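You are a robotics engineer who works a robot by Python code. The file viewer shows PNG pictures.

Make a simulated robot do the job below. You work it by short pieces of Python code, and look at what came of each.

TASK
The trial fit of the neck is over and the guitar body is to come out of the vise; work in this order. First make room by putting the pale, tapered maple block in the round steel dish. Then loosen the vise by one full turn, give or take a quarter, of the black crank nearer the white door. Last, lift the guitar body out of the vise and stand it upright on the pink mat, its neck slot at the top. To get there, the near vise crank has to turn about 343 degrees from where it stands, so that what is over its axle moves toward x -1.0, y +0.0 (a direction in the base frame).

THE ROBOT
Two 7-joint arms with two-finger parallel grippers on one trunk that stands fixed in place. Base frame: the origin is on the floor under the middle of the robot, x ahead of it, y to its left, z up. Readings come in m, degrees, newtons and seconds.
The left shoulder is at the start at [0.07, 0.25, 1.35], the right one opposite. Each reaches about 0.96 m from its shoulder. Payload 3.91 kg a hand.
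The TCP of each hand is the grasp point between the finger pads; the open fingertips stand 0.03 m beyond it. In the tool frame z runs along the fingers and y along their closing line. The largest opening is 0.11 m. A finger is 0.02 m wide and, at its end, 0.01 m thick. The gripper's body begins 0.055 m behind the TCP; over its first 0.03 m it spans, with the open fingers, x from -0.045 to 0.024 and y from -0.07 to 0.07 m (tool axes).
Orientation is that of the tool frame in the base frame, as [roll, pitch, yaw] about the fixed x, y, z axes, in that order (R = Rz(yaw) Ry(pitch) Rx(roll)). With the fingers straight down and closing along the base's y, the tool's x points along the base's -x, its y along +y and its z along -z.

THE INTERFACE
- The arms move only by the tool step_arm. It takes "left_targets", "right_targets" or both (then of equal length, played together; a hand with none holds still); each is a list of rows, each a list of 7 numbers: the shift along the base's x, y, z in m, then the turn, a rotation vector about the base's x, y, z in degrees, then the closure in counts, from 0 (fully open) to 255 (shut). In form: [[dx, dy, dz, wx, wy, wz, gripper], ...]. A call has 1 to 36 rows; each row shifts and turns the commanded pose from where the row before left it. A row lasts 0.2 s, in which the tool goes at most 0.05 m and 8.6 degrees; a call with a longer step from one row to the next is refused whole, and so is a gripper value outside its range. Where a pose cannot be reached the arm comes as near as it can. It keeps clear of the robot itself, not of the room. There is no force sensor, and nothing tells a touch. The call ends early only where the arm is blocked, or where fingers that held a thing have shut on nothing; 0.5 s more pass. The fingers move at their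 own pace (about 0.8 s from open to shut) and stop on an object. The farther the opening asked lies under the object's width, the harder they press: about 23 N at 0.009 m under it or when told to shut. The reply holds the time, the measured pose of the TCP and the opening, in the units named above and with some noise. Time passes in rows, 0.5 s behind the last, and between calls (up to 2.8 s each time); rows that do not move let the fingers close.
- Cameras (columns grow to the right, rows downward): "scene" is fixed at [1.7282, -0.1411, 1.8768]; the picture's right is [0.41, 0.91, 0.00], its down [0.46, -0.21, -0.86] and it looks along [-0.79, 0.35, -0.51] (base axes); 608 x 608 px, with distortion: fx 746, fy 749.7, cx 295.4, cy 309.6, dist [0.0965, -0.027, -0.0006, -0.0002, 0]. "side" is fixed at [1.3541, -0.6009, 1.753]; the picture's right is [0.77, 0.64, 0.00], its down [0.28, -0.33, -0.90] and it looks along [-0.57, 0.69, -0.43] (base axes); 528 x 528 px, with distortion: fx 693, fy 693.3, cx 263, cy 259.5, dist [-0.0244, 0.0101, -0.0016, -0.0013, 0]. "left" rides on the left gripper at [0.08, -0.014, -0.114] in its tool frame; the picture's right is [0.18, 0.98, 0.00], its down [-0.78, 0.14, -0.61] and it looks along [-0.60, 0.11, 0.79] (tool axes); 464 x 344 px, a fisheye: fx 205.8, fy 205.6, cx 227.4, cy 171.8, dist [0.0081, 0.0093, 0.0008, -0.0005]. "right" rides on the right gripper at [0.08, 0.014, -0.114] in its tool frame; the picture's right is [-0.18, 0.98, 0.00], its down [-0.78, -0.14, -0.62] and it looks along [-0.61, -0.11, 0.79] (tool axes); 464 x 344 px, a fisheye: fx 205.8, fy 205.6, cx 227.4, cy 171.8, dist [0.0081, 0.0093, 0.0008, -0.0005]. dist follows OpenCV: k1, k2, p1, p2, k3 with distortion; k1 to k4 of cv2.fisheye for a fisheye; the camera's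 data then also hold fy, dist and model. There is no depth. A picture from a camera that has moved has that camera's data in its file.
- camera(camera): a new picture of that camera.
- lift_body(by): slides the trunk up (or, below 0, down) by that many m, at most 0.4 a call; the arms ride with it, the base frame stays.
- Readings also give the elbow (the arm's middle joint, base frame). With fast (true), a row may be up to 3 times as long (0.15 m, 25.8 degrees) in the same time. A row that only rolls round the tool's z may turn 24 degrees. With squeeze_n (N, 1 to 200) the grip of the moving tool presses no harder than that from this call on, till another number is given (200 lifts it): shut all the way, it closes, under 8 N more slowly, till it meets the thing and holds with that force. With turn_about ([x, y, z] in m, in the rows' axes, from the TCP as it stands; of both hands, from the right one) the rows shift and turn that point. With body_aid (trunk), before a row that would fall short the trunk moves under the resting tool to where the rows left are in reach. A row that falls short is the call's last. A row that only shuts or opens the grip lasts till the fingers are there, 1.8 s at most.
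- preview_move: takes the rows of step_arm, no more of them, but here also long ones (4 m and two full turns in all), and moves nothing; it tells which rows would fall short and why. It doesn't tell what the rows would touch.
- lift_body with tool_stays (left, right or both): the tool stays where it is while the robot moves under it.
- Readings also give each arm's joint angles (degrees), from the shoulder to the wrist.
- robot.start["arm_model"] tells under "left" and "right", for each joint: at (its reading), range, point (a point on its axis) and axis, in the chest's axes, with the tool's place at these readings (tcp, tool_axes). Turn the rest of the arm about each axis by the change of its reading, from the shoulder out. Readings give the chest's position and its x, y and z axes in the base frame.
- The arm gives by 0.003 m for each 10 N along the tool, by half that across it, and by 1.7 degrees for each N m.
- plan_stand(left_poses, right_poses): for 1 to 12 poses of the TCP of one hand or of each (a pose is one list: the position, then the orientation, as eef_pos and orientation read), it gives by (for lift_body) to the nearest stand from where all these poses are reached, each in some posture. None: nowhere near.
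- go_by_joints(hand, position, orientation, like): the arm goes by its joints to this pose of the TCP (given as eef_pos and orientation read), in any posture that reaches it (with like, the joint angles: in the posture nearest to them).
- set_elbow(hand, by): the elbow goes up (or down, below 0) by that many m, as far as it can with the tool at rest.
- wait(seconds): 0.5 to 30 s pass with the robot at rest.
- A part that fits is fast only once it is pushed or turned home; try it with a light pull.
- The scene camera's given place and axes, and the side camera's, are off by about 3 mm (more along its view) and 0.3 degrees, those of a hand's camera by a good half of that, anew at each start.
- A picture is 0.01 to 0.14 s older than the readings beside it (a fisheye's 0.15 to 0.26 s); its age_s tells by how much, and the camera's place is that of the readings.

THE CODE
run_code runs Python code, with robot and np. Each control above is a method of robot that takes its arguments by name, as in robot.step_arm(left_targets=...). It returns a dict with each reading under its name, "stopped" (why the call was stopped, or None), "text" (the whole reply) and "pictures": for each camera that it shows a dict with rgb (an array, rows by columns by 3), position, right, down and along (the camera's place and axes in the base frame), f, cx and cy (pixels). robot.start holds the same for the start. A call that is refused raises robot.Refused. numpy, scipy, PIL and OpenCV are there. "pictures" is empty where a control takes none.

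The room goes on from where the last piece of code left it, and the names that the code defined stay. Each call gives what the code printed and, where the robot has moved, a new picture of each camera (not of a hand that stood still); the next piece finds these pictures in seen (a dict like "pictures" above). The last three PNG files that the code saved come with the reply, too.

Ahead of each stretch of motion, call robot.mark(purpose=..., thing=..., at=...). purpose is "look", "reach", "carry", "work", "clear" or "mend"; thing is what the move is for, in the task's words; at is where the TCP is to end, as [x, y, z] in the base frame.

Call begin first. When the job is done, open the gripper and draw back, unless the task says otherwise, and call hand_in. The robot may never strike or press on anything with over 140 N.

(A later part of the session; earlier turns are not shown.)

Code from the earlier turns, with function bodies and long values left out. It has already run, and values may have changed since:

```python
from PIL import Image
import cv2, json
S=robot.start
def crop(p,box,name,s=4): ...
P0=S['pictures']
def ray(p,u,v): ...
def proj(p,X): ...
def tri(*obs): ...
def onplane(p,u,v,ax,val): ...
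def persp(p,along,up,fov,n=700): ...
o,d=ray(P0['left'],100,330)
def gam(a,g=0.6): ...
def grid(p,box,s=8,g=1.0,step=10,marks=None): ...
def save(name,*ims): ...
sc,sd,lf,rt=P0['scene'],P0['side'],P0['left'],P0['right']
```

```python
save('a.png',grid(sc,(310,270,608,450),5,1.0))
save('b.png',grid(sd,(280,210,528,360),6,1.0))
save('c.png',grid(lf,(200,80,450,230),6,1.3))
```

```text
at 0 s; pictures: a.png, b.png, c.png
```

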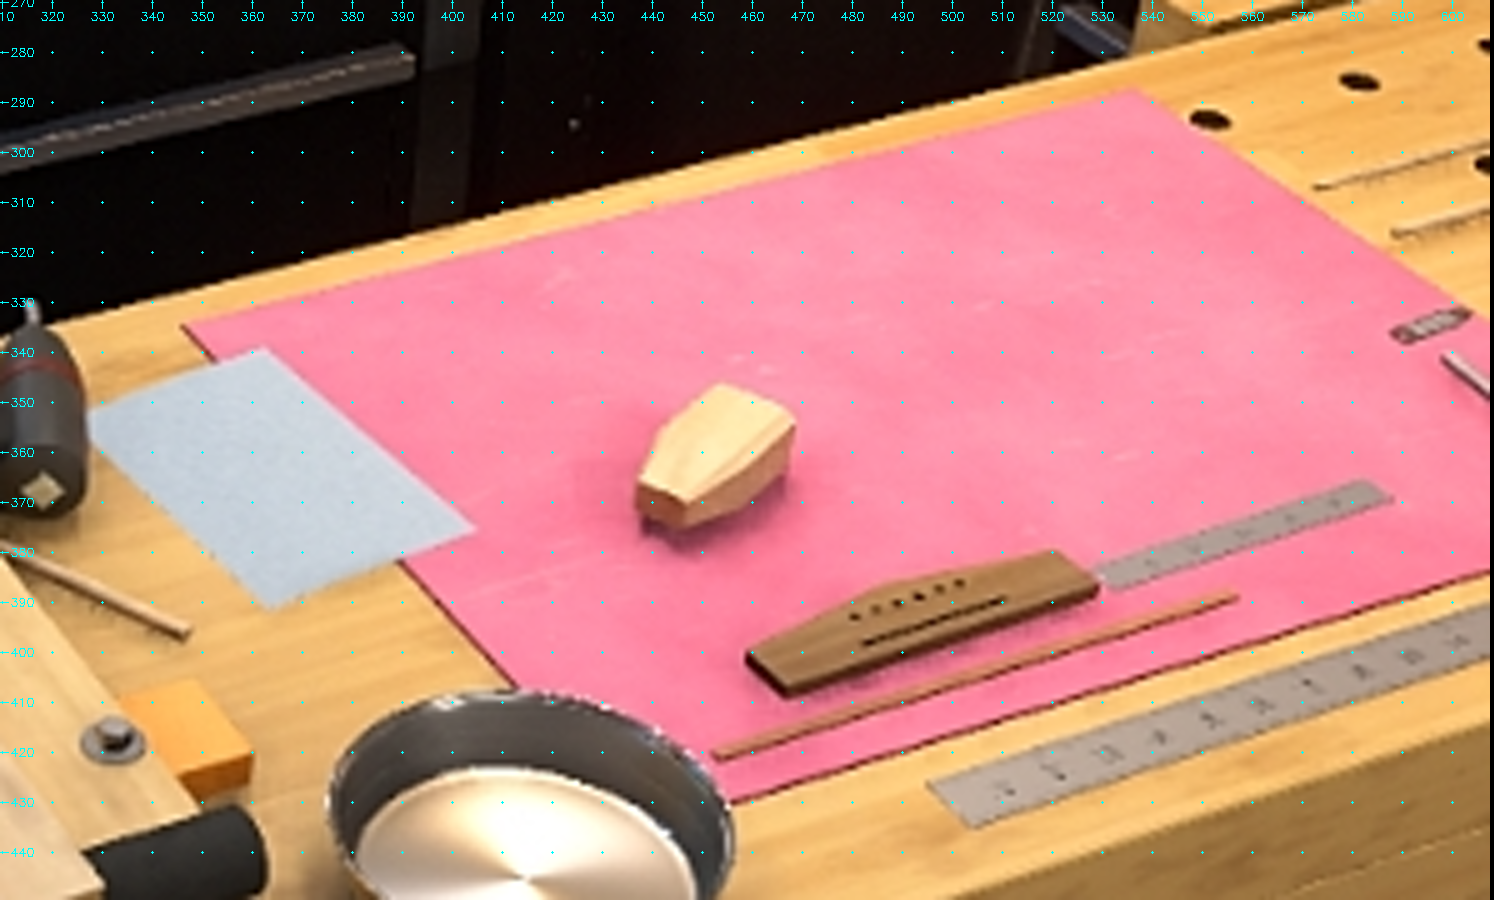

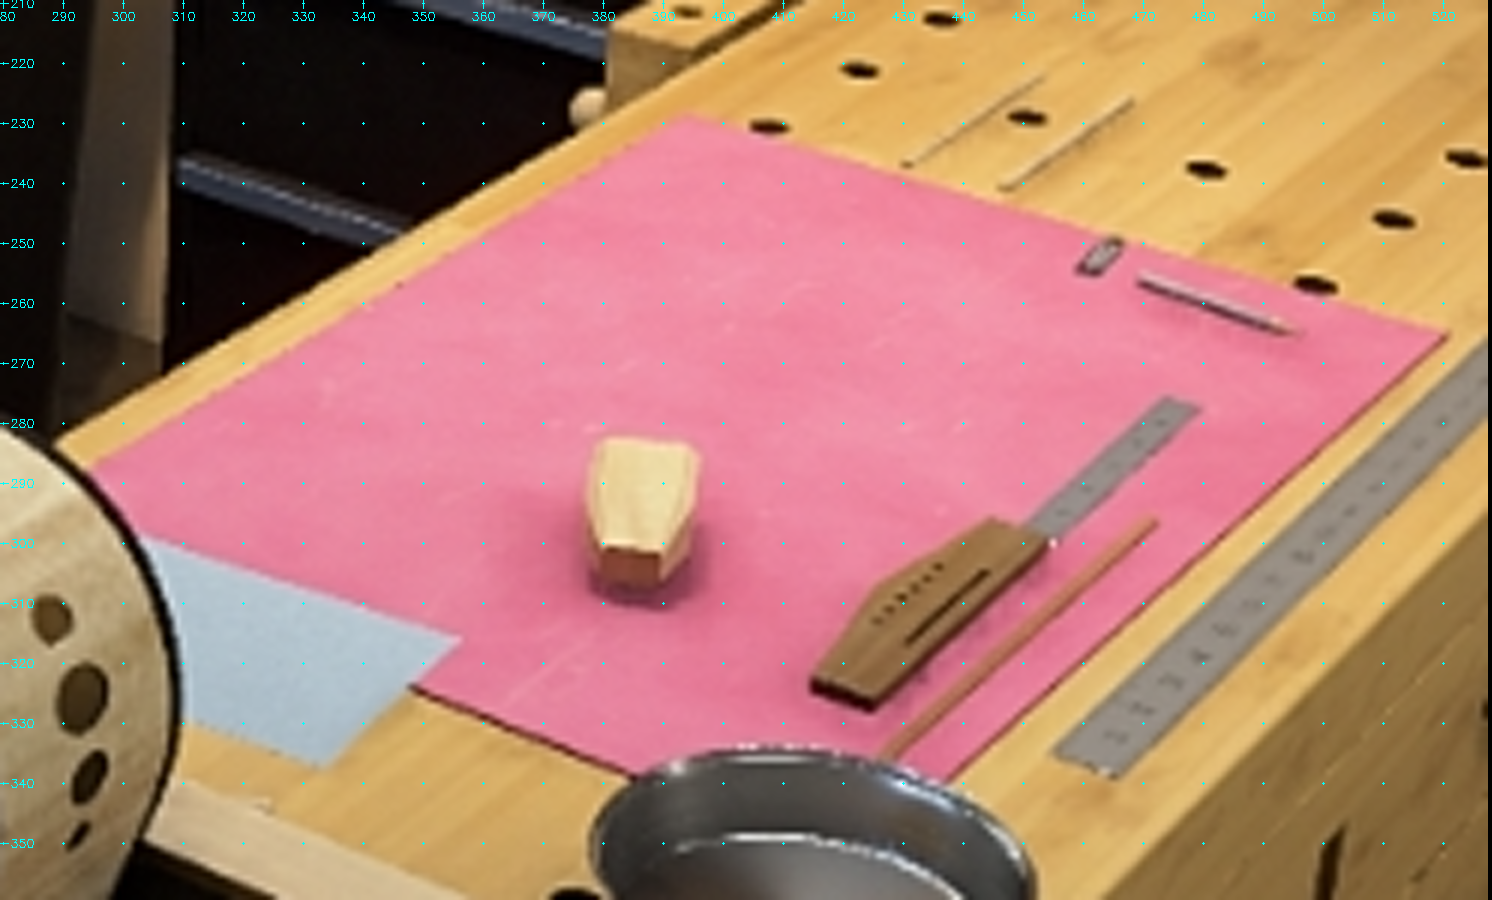

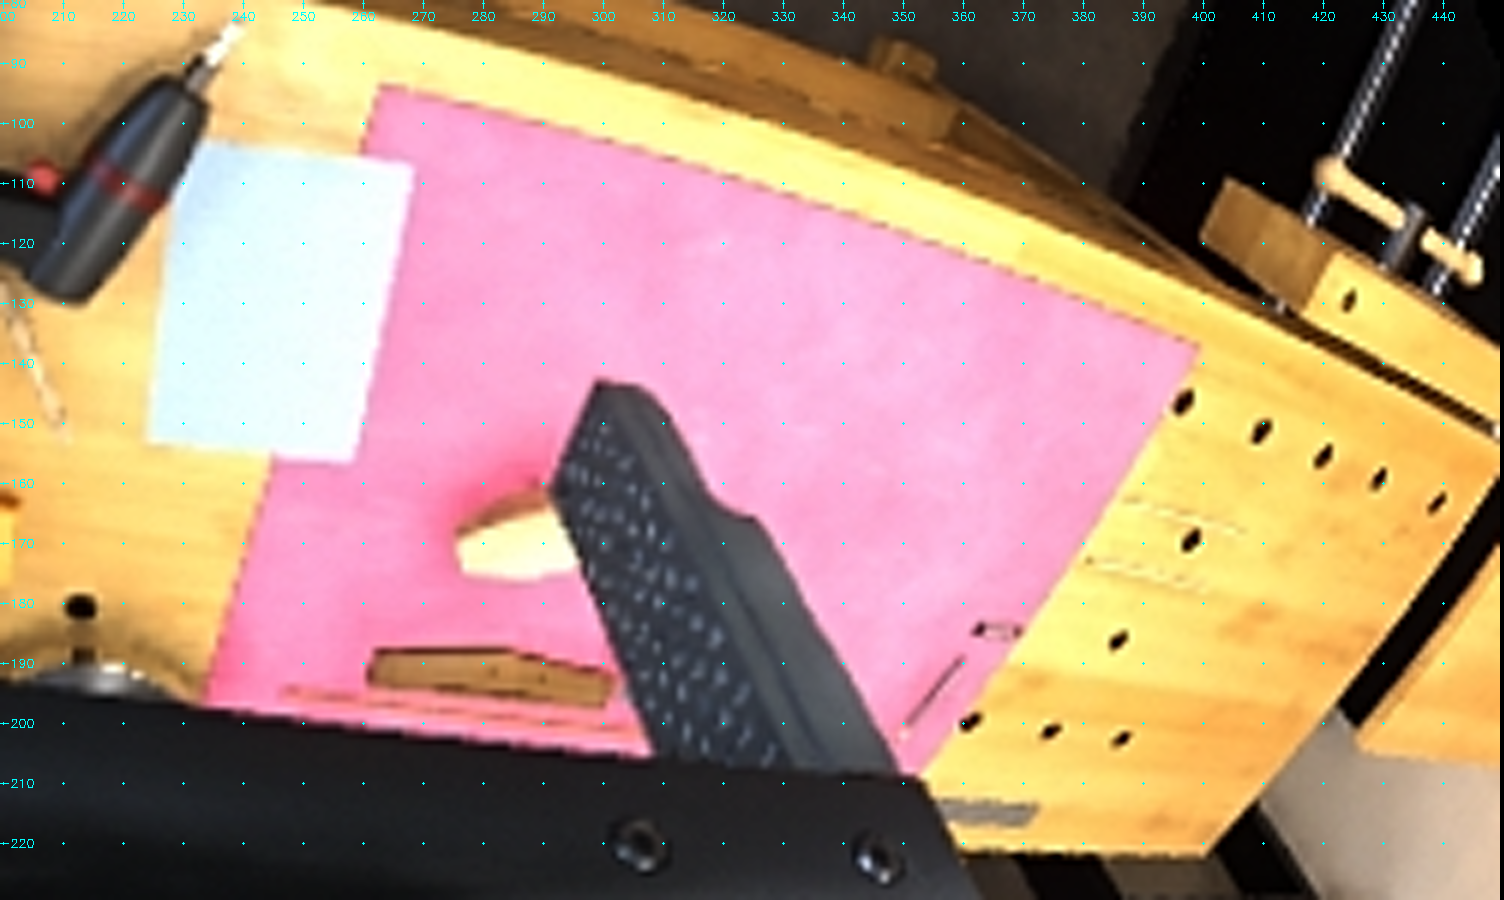

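```python
save('a.png',np.vstack([np.hstack([grid(sc,(40,220,150,290),7,0.8),grid(sc,(240,120,350,190),7,0.8)]),np.hstack([grid(sd,(75,210,185,280),7,0.8),grid(sd,(175,95,285,165),7,0.8)])]))
save('b.png',grid(lf,(45,20,225,200),6,1.0))
save('c.png',grid(rt,(250,50,464,200),7,0.8))
```

```text
at 0 s; pictures: a.png, b.png, c.png
```

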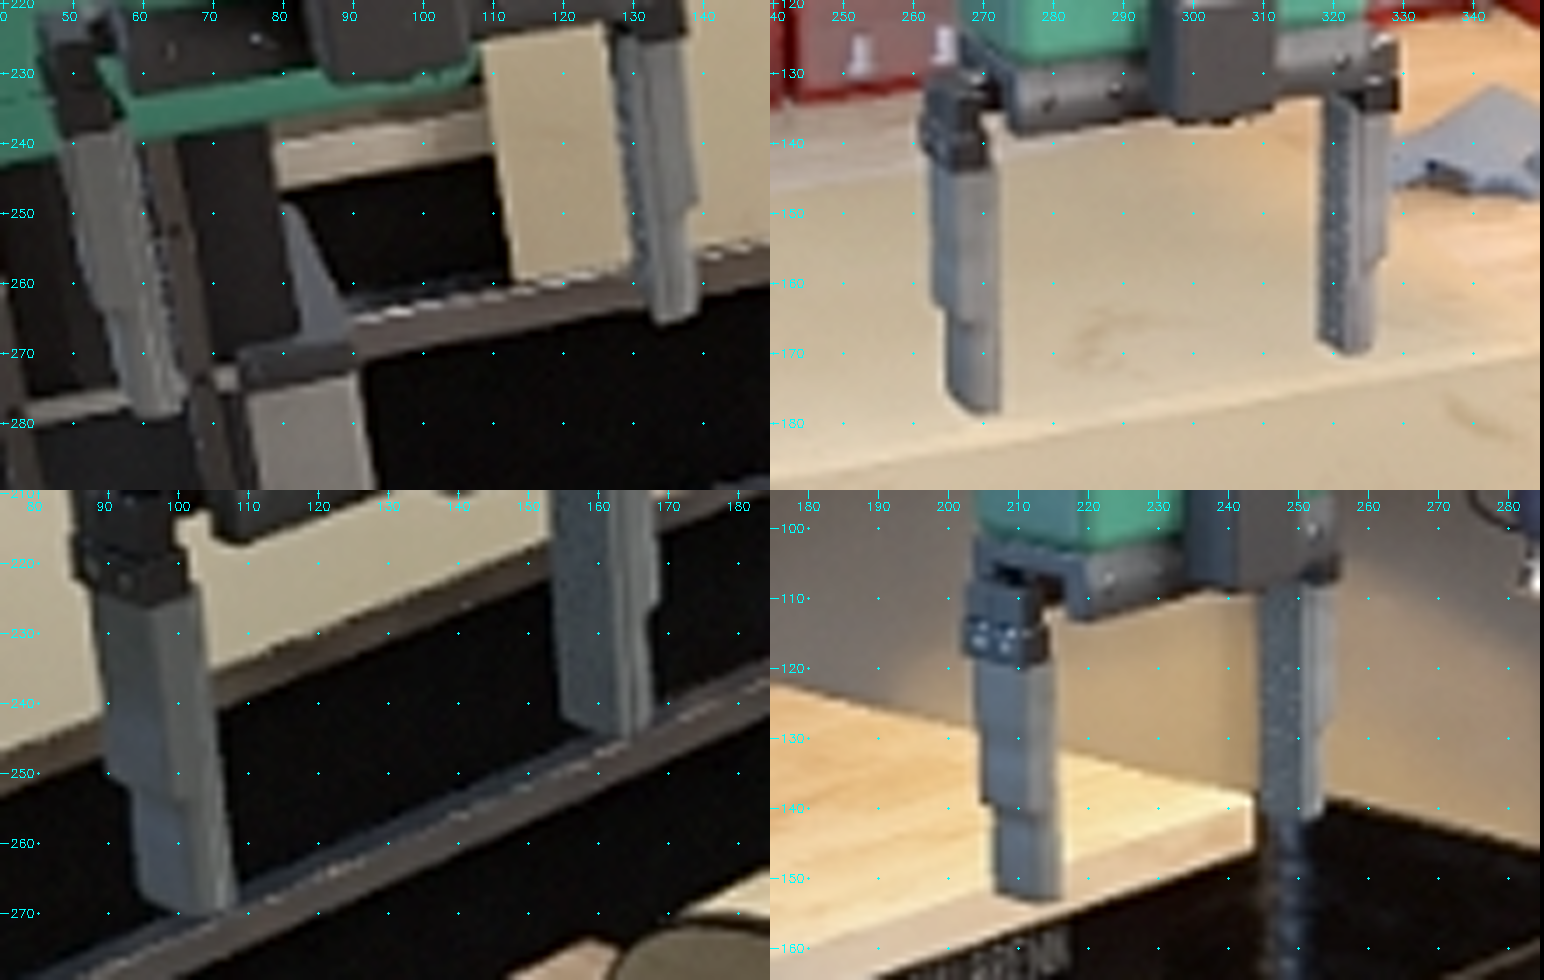

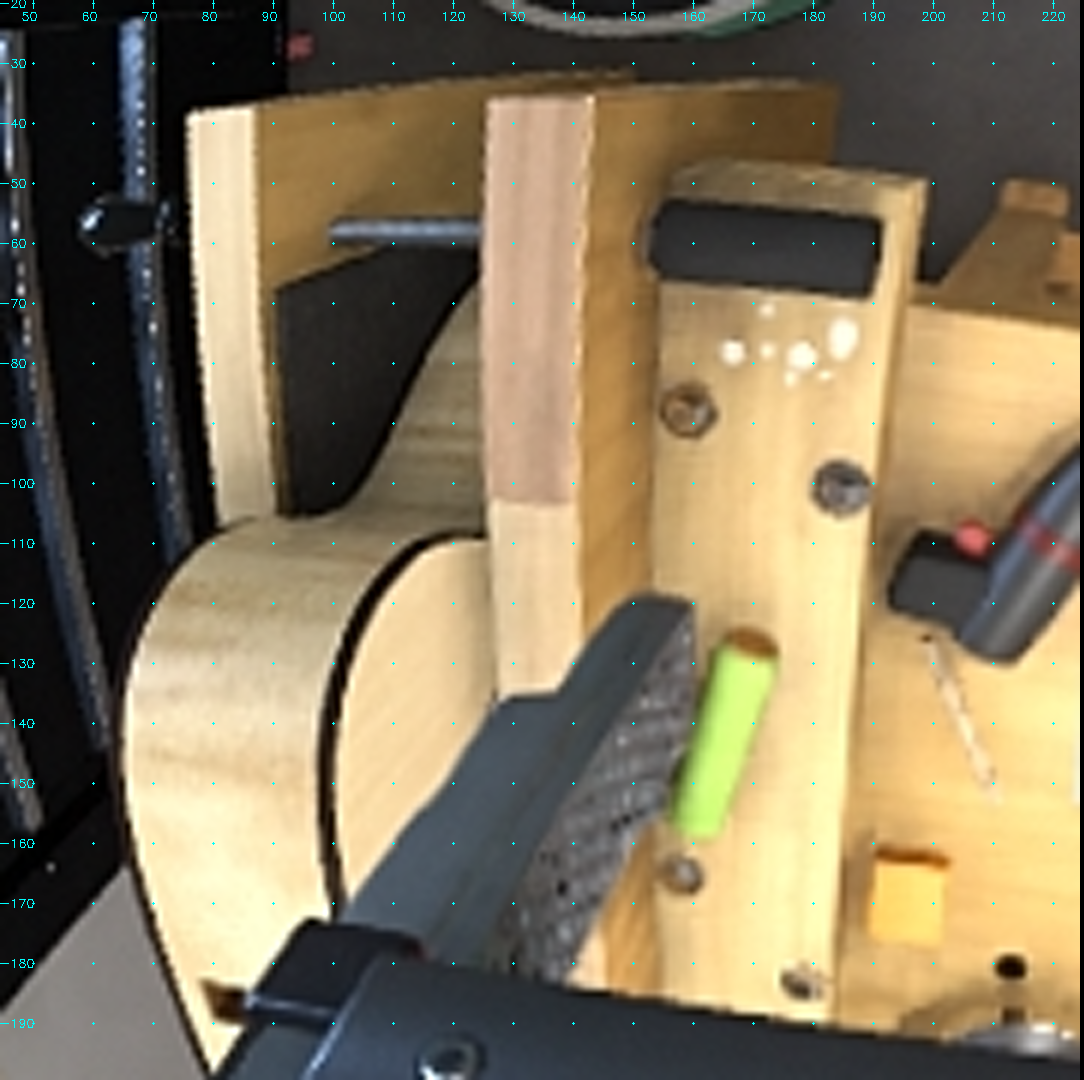

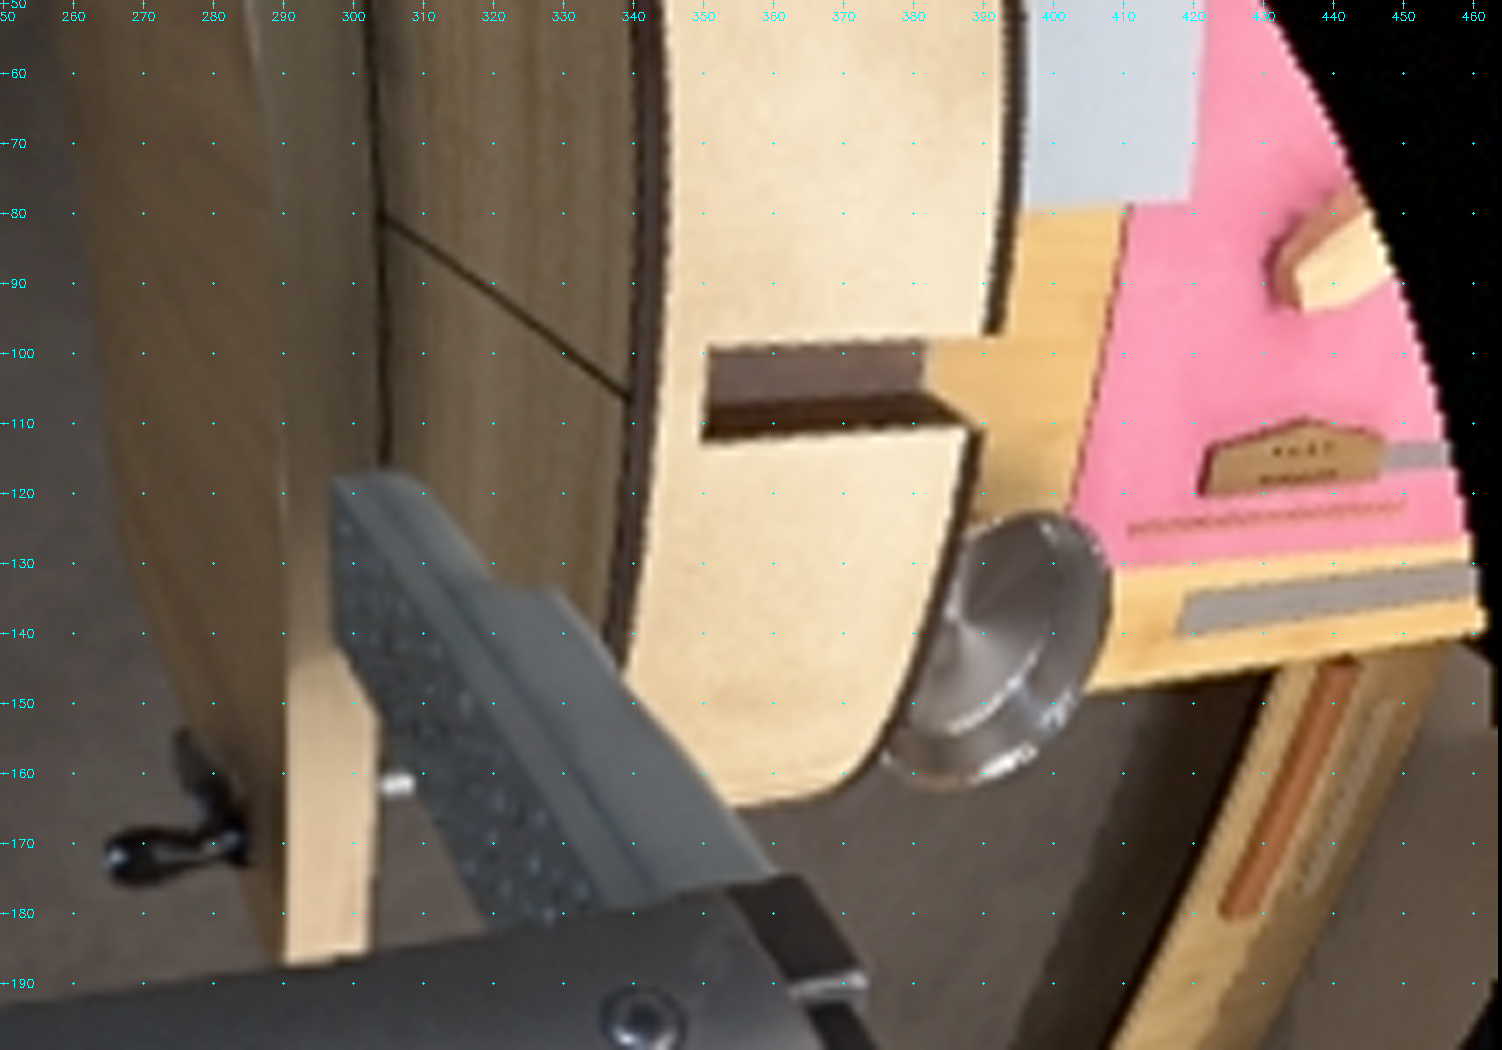

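```python
from scipy.optimize import least_squares
from scipy.spatial.transform import Rotation as Rot
cams={'sc':sc,'sd':sd,'lf':lf,'rt':rt}
O={'matA':dict(sc=(346,334.3),lf=(262.7,93.3)),
'matB':dict(sc=(536,287.3),sd=(394.3,228.2),lf=(399.3,137)),
'h1':dict(sc=(551.4,293.3),sd=(407.7,230.6),lf=(396.7,146.4)),
'h2':dict(sc=(581.4,285.8),sd=(422.8,221),lf=(409.7,151.3)),
'pC':dict(sc=(405,375.2),sd=(356.4,315.7),lf=(258.3,156.5),rt=(419.5,78.2)),
'pD':dict(sc=(364,391.3),sd=(333.6,337.7),lf=(223.7,153)),
'pB':dict(sc=(362,338.8),lf=(268.4,106.9)),
'r1':dict(sc=(494.6,426.4),sd=(454.6,335),rt=(419,134.6)),
'r2':dict(sc=(504.2,435.2),sd=(465.2,339.3),rt=(417.7,140.4)),
'dish':dict(sc=(414.4,445.3),sd=(413.8,365.7),rt=(386.2,138.5)),
'slot-':dict(sc=(200.3,305.3),sd=(215.6,277.4),rt=(350.7,99),lf=(77.5,182.7)),
'slot+':dict(sc=(203.3,309.7),sd=(223.3,280.6),rt=(349.6,113)),
'slotF-':dict(sc=(238.8,296.7),sd=(242.5,263.5),rt=(393,97)),
'jno':dict(sc=(140,305.5),sd=(98.5,306.5),lf=(75.7,38.5)),
'jni':dict(sc=(154,302.3),sd=(110.5,301.3),lf=(87,37)),
'hub':dict(sc=(210,484),sd=(297,445)),
'hubN':dict(sc=(139.5,342.5),sd=(110.8,344.5)),
'knob':dict(sc=(189.5,468.3),sd=(280,432.3),rt=(269,171.7)),
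'knobN':dict(sc=(122.5,322.5),sd=(92,327),lf=(63,56.7)),
'jfo':dict(sc=(235,480),sd=(338.5,426)),
'port':dict(sc=(247.2,370.2),sd=(293.3,326)),
'bolt':dict(sc=(332.2,417.3),lf=(178,183.3)),
'bolt2':dict(sc=(275.6,344.3),lf=(184.7,100.8)),
'seamtop':dict(sc=(193,310.5),sd=(212.3,283.7),rt=(339.5,106.5)),
}
KN=[((0.5873,-0.0377,1.2921),dict(sc=(62.5,279.2),sd=(105.5,269.7))),((0.5873,0.0823,1.2921),dict(sc=(136.3,265.3),sd=(165,244.3))),
((0.386,0.4144,1.3241),dict(sc=(270.5,178.6),sd=(214.3,153))),((0.386,0.5344,1.3241),dict(sc=(323.3,170),sd=(251.8,141.6)))]
def adj(p,d):
    q=dict(p); R=Rot.from_rotvec(d[3:6]).as_matrix(); q['position']=np.array(p['position'])+d[:3]
    for k in('right','down','along'): q[k]=R@np.array(p[k])
    return q
names=list(O); cn=list(cams)
X0=np.array([tri(*[(cams[c],*uv) for c,uv in O[n].items()])[0] for n in names])
sig={'sc':(.003,.3),'sd':(.003,.3),'lf':(.0018,.2),'rt':(.0018,.2)}
def res(x):
    C={c:adj(cams[c],x[6*i:6*i+6]) for i,c in enumerate(cn)}; X=x[24:].reshape(-1,3); r=[]
    for i,c in enumerate(cn): r+=list(x[6*i:6*i+3]/sig[c][0])+list(x[6*i+3:6*i+6]/np.radians(sig[c][1]))
    for n,P in zip(names,X):
        for c,uv in O[n].items(): r+=list((proj(C[c],P)[0]-uv)/0.5)
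    for P,o in KN:
        for c,uv in o.items(): r+=list((proj(C[c],P)[0]-uv)/0.8)
    z=[X[names.index(n)][2] for n in('h1','h2','r1','r2')]; r+=list((np.array(z)-np.mean(z))/0.0007)
    return np.array(r)
sol=least_squares(res,np.r_[np.zeros(24),X0.ravel()],loss='soft_l1')
D={c:sol.x[6*i:6*i+6] for i,c in enumerate(cn)}
for c in cn: print(c,D[c][:3].round(4),np.degrees(D[c][3:]).round(2))
C={c:adj(cams[c],D[c]) for c in cn}
PT=dict(zip(names,sol.x[24:].reshape(-1,3)))
for n in names: print(n,PT[n].round(4),{c:(proj(C[c],PT[n])[0]-uv).round(1).tolist() for c,uv in O[n].items()})
for P,o in KN: print({c:(proj(C[c],P)[0]-uv).round(1).tolist() for c,uv in o.items()})
SC,SD,LF,RT=[C[c] for c in cn]
print('block',tri((SC,437.3,365.5),(SD,379.7,300.5)),tri((SC,447,370.3),(SD,389.7,301.5)),tri((SC,453.3,346.3),(SD,380,282.5)),tri((SC,468.5,354),(SD,396,285.5)),tri((SC,446,375.3),(SD,389,307.3)))
```

```text
sc [ 0.0004 -0.0001 -0.    ] [-0.02 -0.21 -0.21]
sd [-0.0009  0.0028 -0.0005] [-0.01  0.06 -0.03]
lf [0.0001 0.0006 0.    ] [0.03 0.01 0.07]
rt [ 0.0029 -0.0007 -0.0012] [-0.08 -0.09 -0.03]
matA [0.4297 0.5821 0.9296] {'sc': [-0.1, 0.0], 'lf': [0.1, 0.1]}
matB [0.432  1.137  0.9292] {'sc': [0.2, -0.0], 'sd': [-0.5, 0.2], 'lf': [0.0, 0.3]}
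h1 [0.4704 1.1535 0.927 ] {'sc': [0.0, 0.0], 'sd': [0.0, -0.0], 'lf': [-0.0, -0.1]}
h2 [0.4702 1.2503 0.927 ] {'sc': [-0.0, -0.1], 'sd': [0.1, 0.0], 'lf': [-0.1, -0.1]}
pC [0.6288 0.621  0.9312] {'sc': [0.1, 0.0], 'sd': [-0.0, 0.0], 'lf': [-0.1, -0.1], 'rt': [0.2, 0.0]}
pD [0.6386 0.5137 0.9275] {'sc': [-0.5, 0.2], 'sd': [0.2, -0.2], 'lf': [0.3, -0.0]}
pB [0.4638 0.6067 0.9308] {'sc': [0.1, -0.0], 'lf': [-0.1, -0.1]}
r1 [0.8422 0.6935 0.9273] {'sc': [0.2, 0.1], 'sd': [-0.2, 0.1], 'rt': [-0.1, -0.2]}
r2 [0.8689 0.6946 0.9267] {'sc': [-0.2, -0.4], 'sd': [0.5, -0.2], 'rt': [-0.6, -0.0]}
dish [0.8372 0.5116 0.9393] {'sc': [0.0, 0.1], 'sd': [-0.2, 0.1], 'rt': [0.6, 0.2]}
slot- [0.5946 0.1869 1.1923] {'sc': [0.1, -0.1], 'sd': [-0.5, 0.4], 'rt': [0.3, 0.2], 'lf': [0.0, -0.0]}
slot+ [0.6146 0.186  1.1937] {'sc': [0.1, 0.1], 'sd': [-0.2, 0.0], 'rt': [0.1, 0.1]}
slotF- [0.5934 0.2621 1.1921] {'sc': [0.3, -0.3], 'sd': [0.1, -0.2], 'rt': [-1.0, -0.1]}
jno [0.314  0.1341 1.0552] {'sc': [0.1, -0.3], 'sd': [-0.0, 0.3], 'lf': [-0.1, 0.0]}
jni [0.3131 0.1653 1.0543] {'sc': [0.2, 0.1], 'sd': [-0.2, -0.1], 'lf': [-0.0, 0.0]}
hub [0.8376 0.1112 0.9996] {'sc': [-0.0, 0.7], 'sd': [-0.1, -0.6]}
hubN [0.3711 0.1122 0.999 ] {'sc': [0.0, 0.1], 'sd': [-0.0, -0.1]}
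knob [0.825  0.0826 1.0357] {'sc': [-0.1, -0.1], 'sd': [0.0, 0.1], 'rt': [0.2, 0.0]}
knobN [0.3546 0.0851 1.0463] {'sc': [-0.1, 0.2], 'sd': [0.1, -0.2], 'lf': [0.0, -0.1]}
jfo [0.8998 0.134  1.0546] {'sc': [0.0, -0.1], 'sd': [0.0, 0.1]}
port [0.7466 0.2166 1.1381] {'sc': [0.0, 0.1], 'sd': [-0.0, -0.1]}
bolt [0.7448 0.3841 0.9799] {'sc': [-0.2, 0.0], 'lf': [0.3, 0.2]}
bolt2 [0.47   0.3858 0.9792] {'sc': [0.1, -0.0], 'lf': [-0.1, -0.1]}
seamtop [0.6046 0.1697 1.1911] {'sc': [-0.0, -0.1], 'sd': [0.3, -0.1], 'rt': [-0.2, -0.1]}
{'sc': [0.3, -0.3], 'sd': [0.4, 0.3]}
{'sc': [-0.3, -0.2], 'sd': [0.2, -0.1]}
{'sc': [-0.3, 0.2], 'sd': [0.4, 0.8]}
{'sc': [-0.4, 0.2], 'sd': [0.2, -0.3]}
block (array([0.6511, 0.6859, 0.9521]), [0.0, 0.0]) (array([0.6729, 0.6957, 0.9519]), [0.0008, 0.0008]) (array([0.6107, 0.7541, 0.9588]), [0.0004, 0.0004]) (array([0.6479, 0.7679, 0.9573]), [0.0003, 0.0003]) (array([0.672 , 0.6956, 0.937 ]), [0.0002, 0.0002])
at 0 s; pictures: none, as the robot has not moved
```

```python
save('a.png',grid(sc,(215,400,345,608),5,0.5),grid(sd,(255,330,410,528),5,0.5))
save('b.png',grid(sc,(0,0,340,170),4,0.8,20))
# dish rim fit
rimsc=[(374.5,430),(380,418.5),(390,411.5),(410,407.3),(430,410),(445,417.5),(456.5,436),(450,451),(420,461),(400,457),(385,448.5)]
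rimsd=[(377.7,350),(385,340),(408,333.6),(430,337),(445,345.5),(452.7,358),(445,370),(423,375.7),(400,373)]
def rr(x):
    return [np.linalg.norm(onplane_(c,u,v,2,x[2])[:2]-x[:2])-x[3] for c,L in((SC,rimsc),(SD,rimsd),(RT,[(408.3,136),(397,122.5),(386,162.2),(400,154)])) for u,v in L]
def onplane_(p,u,v,ax,val):
    o,d=ray(p,u,v); return (o+d*(val-o[ax])/d[ax])
s=least_squares(rr,[.837,.51,.965,.07]);print(s.x,np.round(s.fun,4))
for n,uv in dict(bridge1=(458.5,401),bridge2=(486,386),bridge3=(520,379.3),stick=(452,420),matedge=(460,429.5)).items(): print(n,onplane(SC,*uv,2,0.933))
print('fixed jaw',tri((SC,311.5,453),(SD,382.3,383.8)),tri((SC,330,446.5),(SD,392.5,373.5)))
print('slot bottom',onplane(RT,381.5,105.5,0,0.6146),onplane(RT,389.5,111,0,0.6146))
```

```text
[0.83699854 0.51141659 0.96914811 0.0756739 ] [ 0.0001 -0.0013 -0.0011  0.0002  0.0018  0.0015 -0.0011 -0.0022 -0.0001
 -0.0005 -0.0008 -0.0007 -0.0018  0.0013  0.0016 -0.0007 -0.0005 -0.0003
  0.0013  0.0041 -0.0003 -0.0007  0.      0.0002]
bridge1 [0.7523 0.6714 0.933 ]
bridge2 [0.7332 0.7538 0.933 ]
bridge3 [0.7429 0.8338 0.933 ]
stick [0.7975 0.6241 0.933 ]
matedge [0.8278 0.6216 0.933 ]
fixed jaw (array([0.8988, 0.2663, 1.0598]), [0.0003, 0.0003]) (array([0.8991, 0.2997, 1.0621]), [0.0007, 0.0007])
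slot bottom [0.6146 0.2593 1.1736] [0.6146 0.259  1.1952]
at 0 s; pictures: a.png, b.png
```

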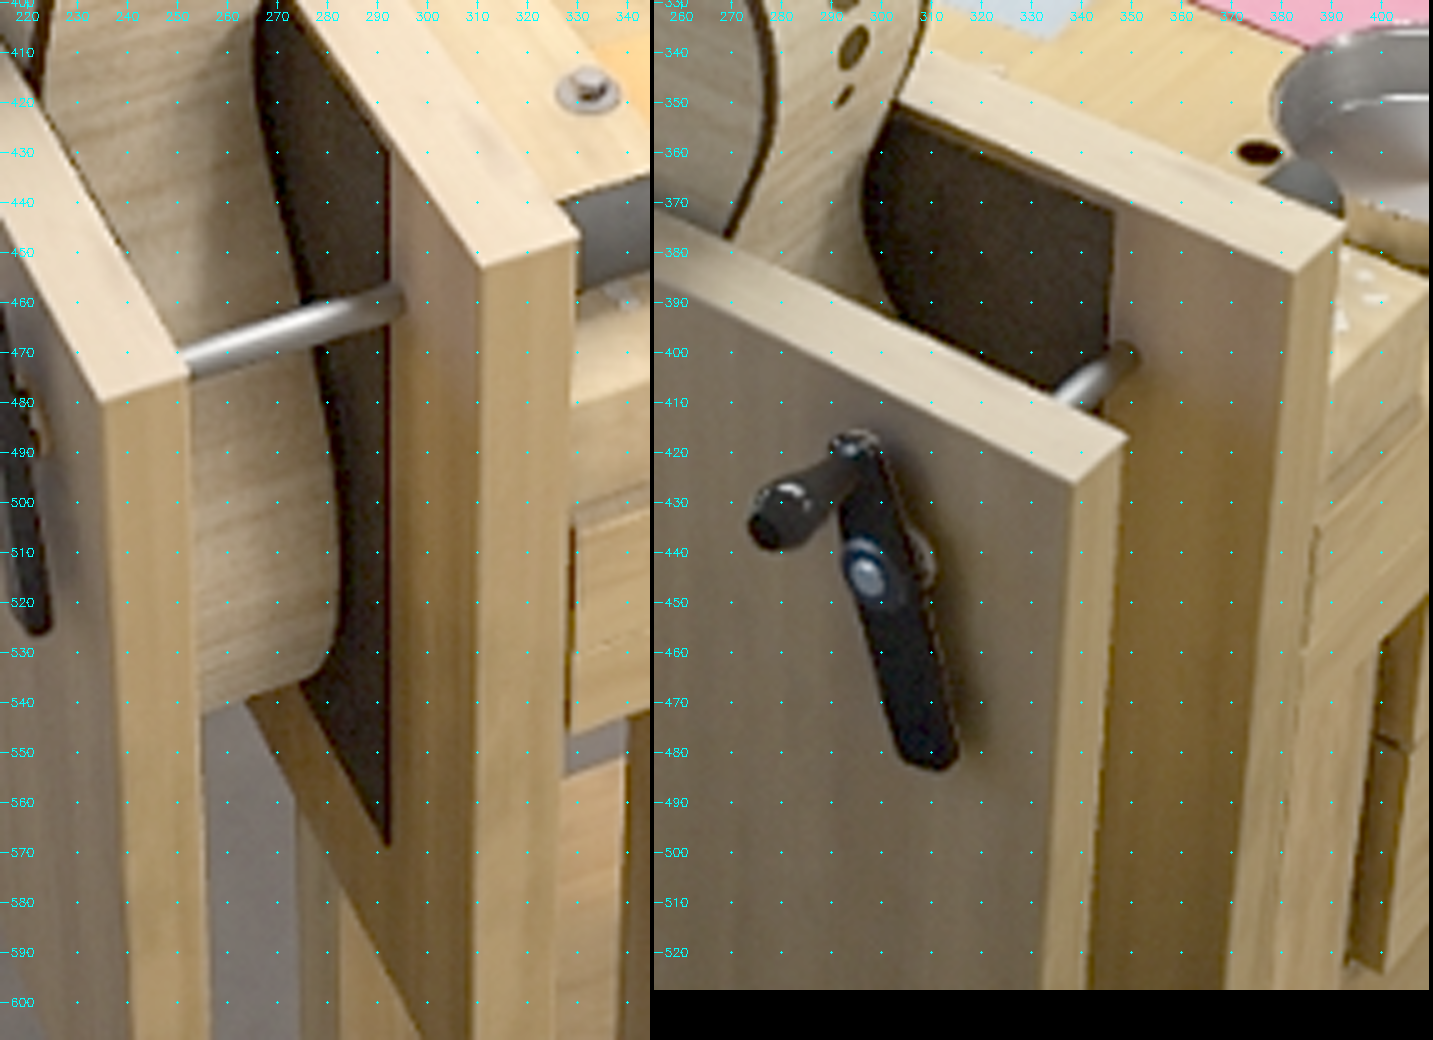

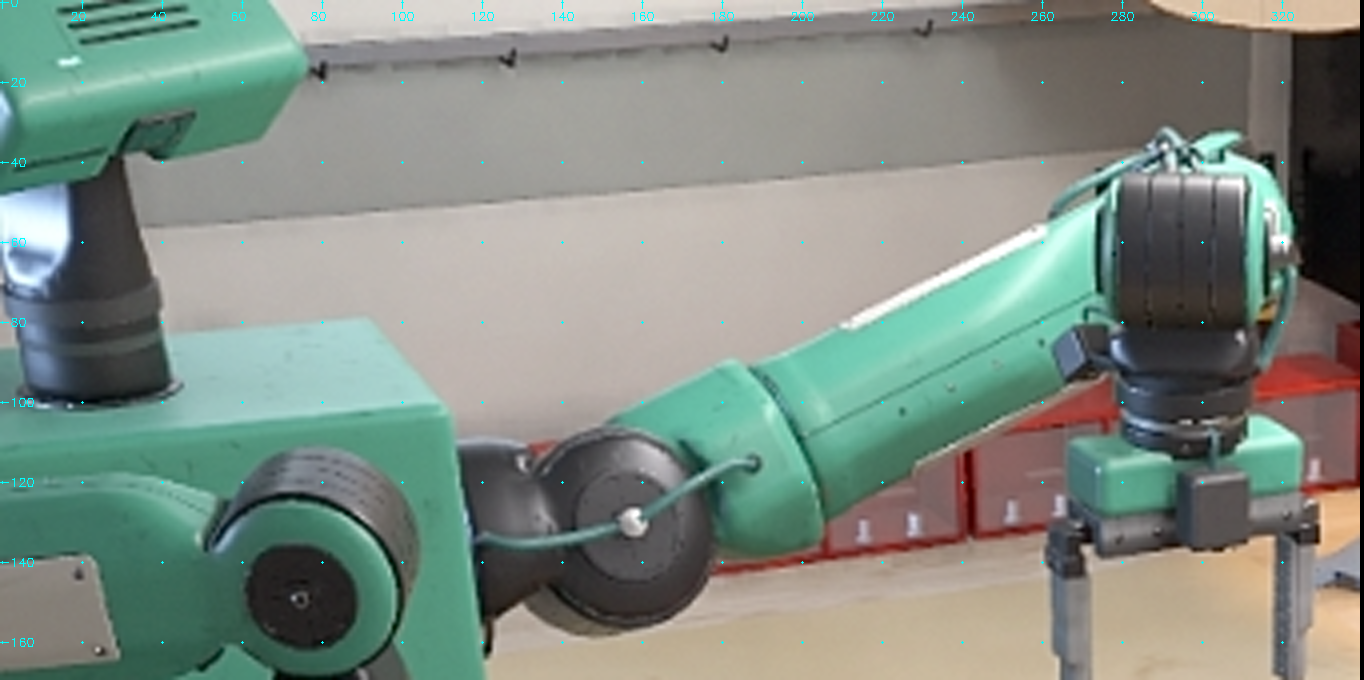

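```python
def ortho(p,ax,val,r0,r1,s=1500,g=0.6,tick=0.05):
    a0,a1=[i for i in range(3) if i!=ax]
    u=np.arange(r0[0],r0[1],1/s); v=np.arange(r1[1],r1[0],-1/s); U,V=np.meshgrid(u,v)
    X=np.zeros(U.shape+(3,)); X[...,ax]=val; X[...,a0]=U; X[...,a1]=V
    uv=proj(p,X.reshape(-1,3)).reshape(U.shape+(2,)).astype(np.float32)
    a=cv2.remap(gam(p['rgb'],g),uv[...,0],uv[...,1],cv2.INTER_CUBIC)
    for x in np.arange(np.ceil(r0[0]/tick)*tick,r0[1],tick):
        cv2.putText(a,'%.2f'%x,(int((x-r0[0])*s)-14,12),0,0.4,(0,255,255),1)
        for y in np.arange(np.ceil(r1[0]/tick)*tick,r1[1],tick):
            cv2.circle(a,(int(round((x-r0[0])*s)),int(round((r1[1]-y)*s))),1,(0,255,255),-1)
    for y in np.arange(np.ceil(r1[0]/tick)*tick,r1[1],tick): cv2.putText(a,'%.2f'%y,(2,int((r1[1]-y)*s)+4),0,0.4,(0,255,255),1)
    return a
save('a.png',ortho(SC,1,0.262,(0.35,0.92),(0.6,1.25),1200),ortho(LF,1,0.168,(0.3,0.8),(0.6,1.25),1200))
save('b.png',ortho(SD,1,0.168,(0.4,0.8),(1.0,1.25),1800),ortho(RT,2,1.193,(0.4,0.8),(0.1,0.33),1800))
save('c.png',*[ortho(c,2,0.956,(0.57,0.72),(0.65,0.8),2500,1.3,0.02) for c in (SC,SD,LF,RT)])
AM=S['arm_model']
def fk(h,q,cz=1.349):
    m=AM[h]; R=np.eye(3); t=np.zeros(3); pts=[]
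    for i in range(7):
        p=np.array(m['point'][i]); a=np.array(m['axis'][i]); a=a/np.linalg.norm(a)
        Ri=Rot.from_rotvec(a*np.radians(q[i]-m['at'][i])).as_matrix()
        pts.append(R@p+t); t=R@(p-Ri@p)+t; R=R@Ri
    CA=np.array(S['chest axes']).T; c=np.array([0.0035,0.0019,cz])
    return CA@(R@np.array(m['tcp'])+t)+c, CA@R@np.array(m['tool_axes']).T, [CA@p+c for p in pts]
print(fk('left',S['left_joint angles'])[:2]); print(fk('right',S['right_joint angles'])[:2])
print(fk('right',[0,0,0,2,0,0,0]))
```

```text
(array([0.37044916, 0.47259698, 1.35594778]), array([[-1.00001785e+00,  2.27285853e-05,  2.57828454e-03],
       [ 1.07098176e-04,  1.00000351e+00,  1.72721839e-03],
       [-2.57678965e-03,  1.73066965e-03, -1.00002106e+00]]))
(array([0.57312123, 0.01893939, 1.32462595]), array([[-1.00001532,  0.00131311,  0.00208543],
       [ 0.00130017,  1.00000083,  0.00230305],
       [-0.0020829 ,  0.00230472, -1.00001782]]))
(array([ 0.08882155, -0.25052555,  0.3889443 ]), array([[-9.99403244e-01,  2.79426642e-04,  3.50677688e-02],
       [ 2.57367305e-04,  1.00000430e+00, -1.26637209e-04],
       [-3.50682313e-02, -1.18134878e-04, -9.99407591e-01]]), [array([ 0.06930062, -0.17479966,  1.34929641]), array([ 0.06932704, -0.25039983,  1.34928672]), array([ 0.06936837, -0.25042732,  1.22934066]), array([ 0.08931875, -0.25042277,  0.94930526]), array([ 0.07344733, -0.25043534,  0.83027825]), array([ 0.08222961, -0.25046967,  0.5788344 ]), array([ 0.0840894 , -0.25048445,  0.52386433])])
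at 0 s; pictures: a.png, b.png, c.png
```

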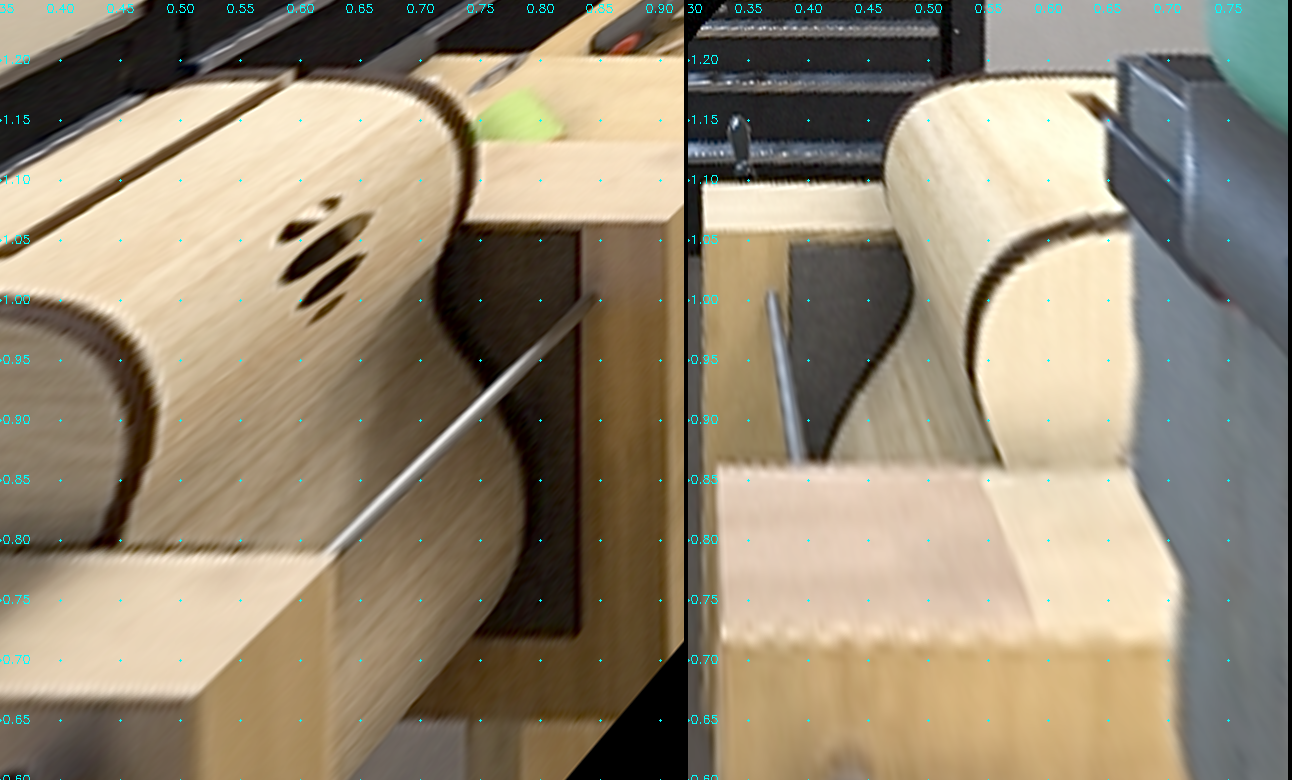

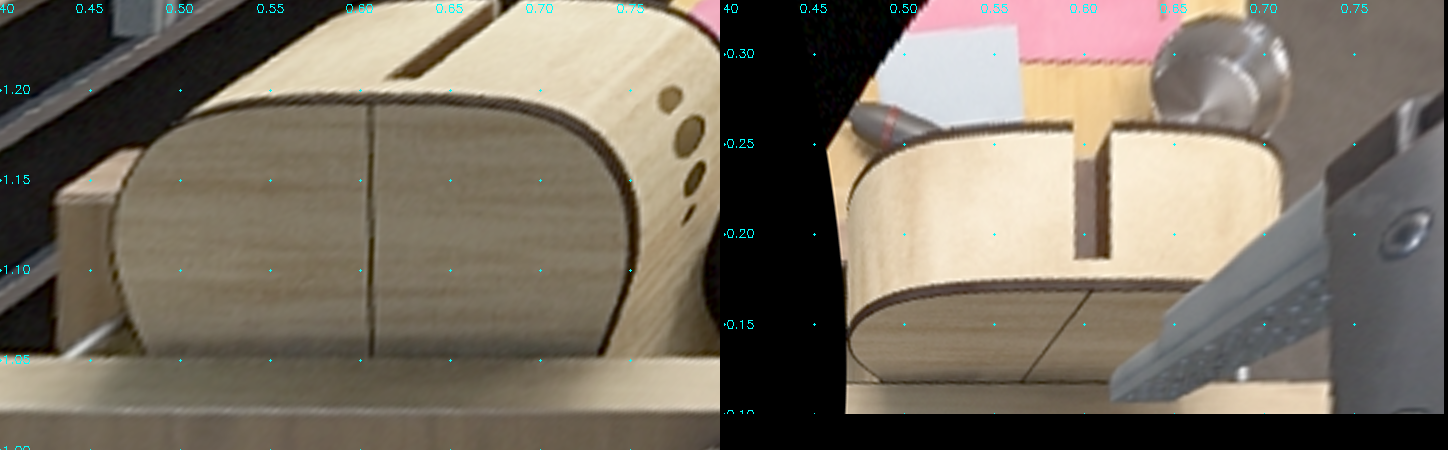

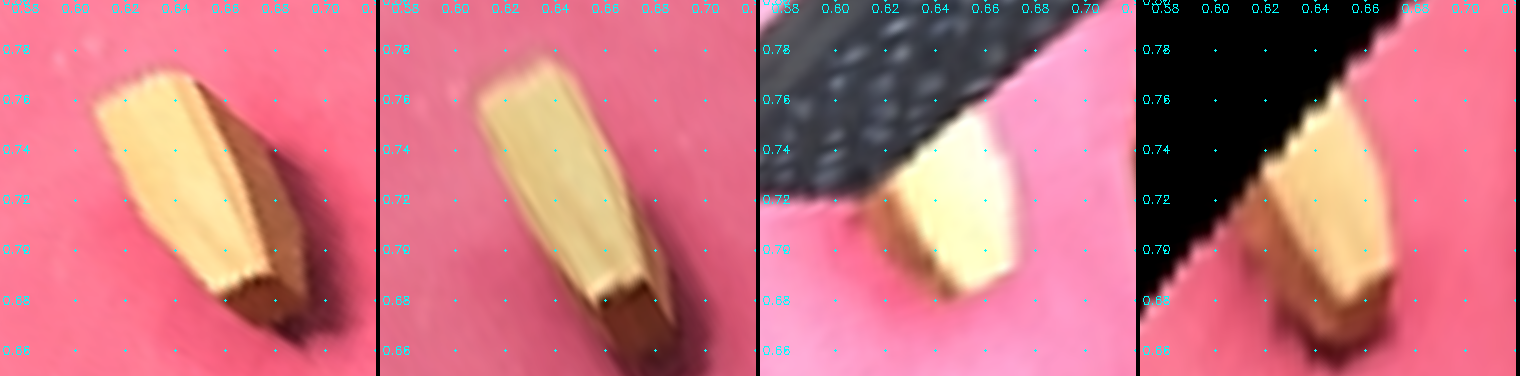

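```python
def ori(h,l):
    h,l=np.radians([h,l]); z=np.array([-np.sin(l)*np.cos(h),-np.sin(l)*np.sin(h),-np.cos(l)]); x=np.array([np.cos(l)*np.cos(h),np.cos(l)*np.sin(h),-np.sin(l)])
    return np.stack([x,np.cross(z,x),z],1)
def rpy(R): return Rot.from_matrix(R).as_euler('xyz',degrees=True)
def mat(o): return Rot.from_euler('xyz',o,degrees=True).as_matrix()
def rv(a,deg): a=np.array(a,float); return Rot.from_rotvec(a/np.linalg.norm(a)*np.radians(deg)).as_matrix()
def ik(h,p,R,q0,cz):
    q=np.array(q0,float); lim=np.array(AM[h]['range'])
    def e(q):
        P,RR,_=fk(h,q,cz); return np.r_[(P-p)*1000,np.degrees(Rot.from_matrix(RR@R.T).as_rotvec())*3,(q-q0)*0.03]
    s=least_squares(e,np.clip(q,lim[:,0]+.01,lim[:,1]-.01),bounds=(lim[:,0],lim[:,1])); return s.x,np.linalg.norm(s.fun[:6])
HUB=np.array([0.8376,0.083,0.9996]); RK=0.0385; TH0=19.
n=np.array([np.sin(np.radians(16)),np.cos(np.radians(16)),-0.04]); n/=np.linalg.norm(n)
Rn=Rot.align_vectors([n],[[0,1,0]])[0].as_matrix()
def crankpose(th,roll,sgn,cone=10,dep=0.018,dy=0):
    rad=rv([0,-1,0],th)@np.array([0,0,1.])
    z=np.array([0,1.,0]); x=np.array([0,0,1.])*sgn; R0=np.stack([x,np.cross(z,x),z],1)
    R=Rn@rv([0,-1,0],roll)@rv([1,0,0],cone)@R0
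    return HUB+np.array([0,dy,0])+RK*rad-dep*R[:,2],R
print('counter edge',onplane(RT,100,130,2,0.92),onplane(RT,65,20,2,0.92))
cz=1.15
for sgn in(1,-1):
    for q7 in (-150,0,150):
        p,R=crankpose(TH0,TH0,sgn); q,e=ik('right',p,R,np.array([85,5,-80,35,-10,50,q7]),cz); print(sgn,q.round(0),round(e,2))
LP=[[0.6376,0.7443,0.9646,*rpy(ori(115,22))],[0.825,0.514,0.976,*rpy(ori(170,22))],[0.825,0.514,1.05,*rpy(ori(170,22))],[0.605,0.2155,1.15,*rpy(ori(180,0))],[0.605,0.2155,1.25,*rpy(ori(180,0))]]
RP=[[*crankpose(t,t,1)[0],*rpy(crankpose(t,t,1)[1])] for t in range(19,380,60)]
print(robot.plan_stand(left_poses=np.array(LP).tolist(),right_poses=np.array(RP).tolist()))
q=np.array(S['left_joint angles'])
for P in LP:
    q,e=ik('left',np.array(P[:3]),mat(P[3:]),q,cz); print(q.round(0),round(e,2),fk('left',q,cz)[2][3].round(3))
```

```text
counter edge [ 0.6626 -0.3979  0.92  ] [ 0.3095 -0.3731  0.92  ]
1 [  76.    9.  -81.   41.    1.   48. -125.] 0.01
1 [  68.    6.  -58.   41.  -28.   50. -114.] 0.05
1 [  94.   12. -124.   65.   90.   39.  172.] 64.08
-1 [  94.    2. -141.   41. -108.  -61. -146.] 0.07
-1 [ 77.   9. -86.  41.   8.  48.  53.] 0.02
-1 [ 70.   7. -62.  41. -23.  49.  64.] 0.04
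{'stopped': None, 'text': 'by: None', 'by': None, 'pictures': {}}
[  85.   49.  -45.    8.   70.  -98. -106.] 3.47 [0.344 0.541 1.142]
[ 75.  35. -41.  39.  57. -82. -16.] 0.06 [0.396 0.47  1.079]
[ 82.  34. -42.  37.  56. -88. -17.] 0.0 [0.405 0.465 1.119]
[  94.   37.  -67.   91.   94. -115.   55.] 0.04 [0.397 0.478 1.182]
[ 112.   35.  -79.   81.  105. -115.   51.] 0.02 [0.382 0.464 1.279]
at 0 s; pictures: scene, side
```

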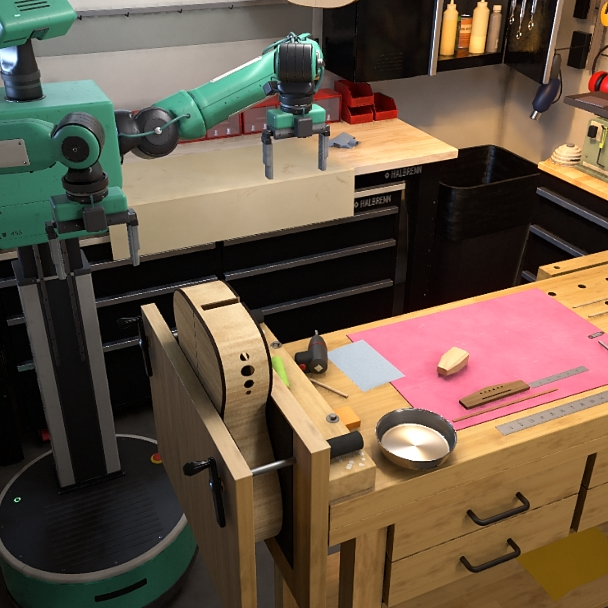

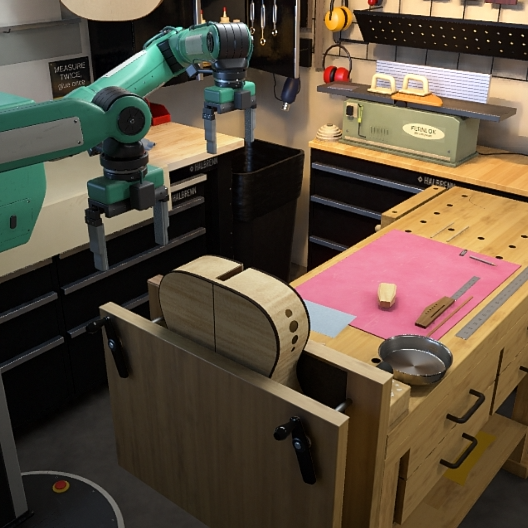

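```python
cz=1.20
n=np.array([0.31,0.945,-0.09]); n/=np.linalg.norm(n); Rn=Rot.align_vectors([n],[[0,1,0]])[0].as_matrix()
LP=[[0.6444,0.7297,0.9646,*rpy(ori(295,24))],[0.825,0.50,0.976,*rpy(ori(230,24))],[0.825,0.50,1.05,*rpy(ori(230,24))],[0.605,0.2155,1.25,*rpy(ori(180,0))],[0.605,0.2155,1.15,*rpy(ori(180,0))]]
RP=[[*crankpose(t,t+60,1,cone=0)[0],*rpy(crankpose(t,t+60,1,cone=0)[1])] for t in range(19,380,60)]
RP2=[[*crankpose(t,t,1)[0],*rpy(crankpose(t,t,1)[1])] for t in range(19,380,60)]
print(robot.plan_stand(left_poses=np.array(LP).tolist())['by'],robot.plan_stand(right_poses=np.array(RP).tolist())['by'],robot.plan_stand(right_poses=np.array(RP2).tolist())['by'])
q=np.array(S['left_joint angles'])
for P in LP:
    q,e=ik('left',np.array(P[:3]),mat(P[3:]),q,cz); print(q.round(0),round(e,2),fk('left',q,cz)[2][3].round(3))
print(robot.plan_stand(left_poses=[[0.605,0.2155,1.56,*rpy(ori(180,0))],[0.59,0.73,1.56,*rpy(ori(180,0))],[0.59,0.73,1.38,*rpy(ori(180,0))]])['by'])
r=robot.preview_move(left_targets=[[0.2,0.2,-0.1,0,0,90,60]]); print(r)
```

```text
None None -0.3
[ 68.  49. -45.  41.  36. -99.  96.] 0.09 [0.326 0.543 1.11 ]
[ 73.  32. -52.  42.  39. -83.  53.] 0.02 [0.407 0.446 1.111]
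[ 79.  32. -51.  43.  40. -89.  52.] 0.0 [0.413 0.447 1.145]
[ 103.   37.  -73.   87.  100. -115.   54.] 0.03 [0.392 0.473 1.28 ]
[  95.   40.  -76.   94.   95. -107.   55.] 0.01 [0.385 0.493 1.231]
None
{'stopped': None, 'text': 'every row is in reach', 'every row is in reach': '', 'pictures': {}}
at 0 s; pictures: scene, side
```

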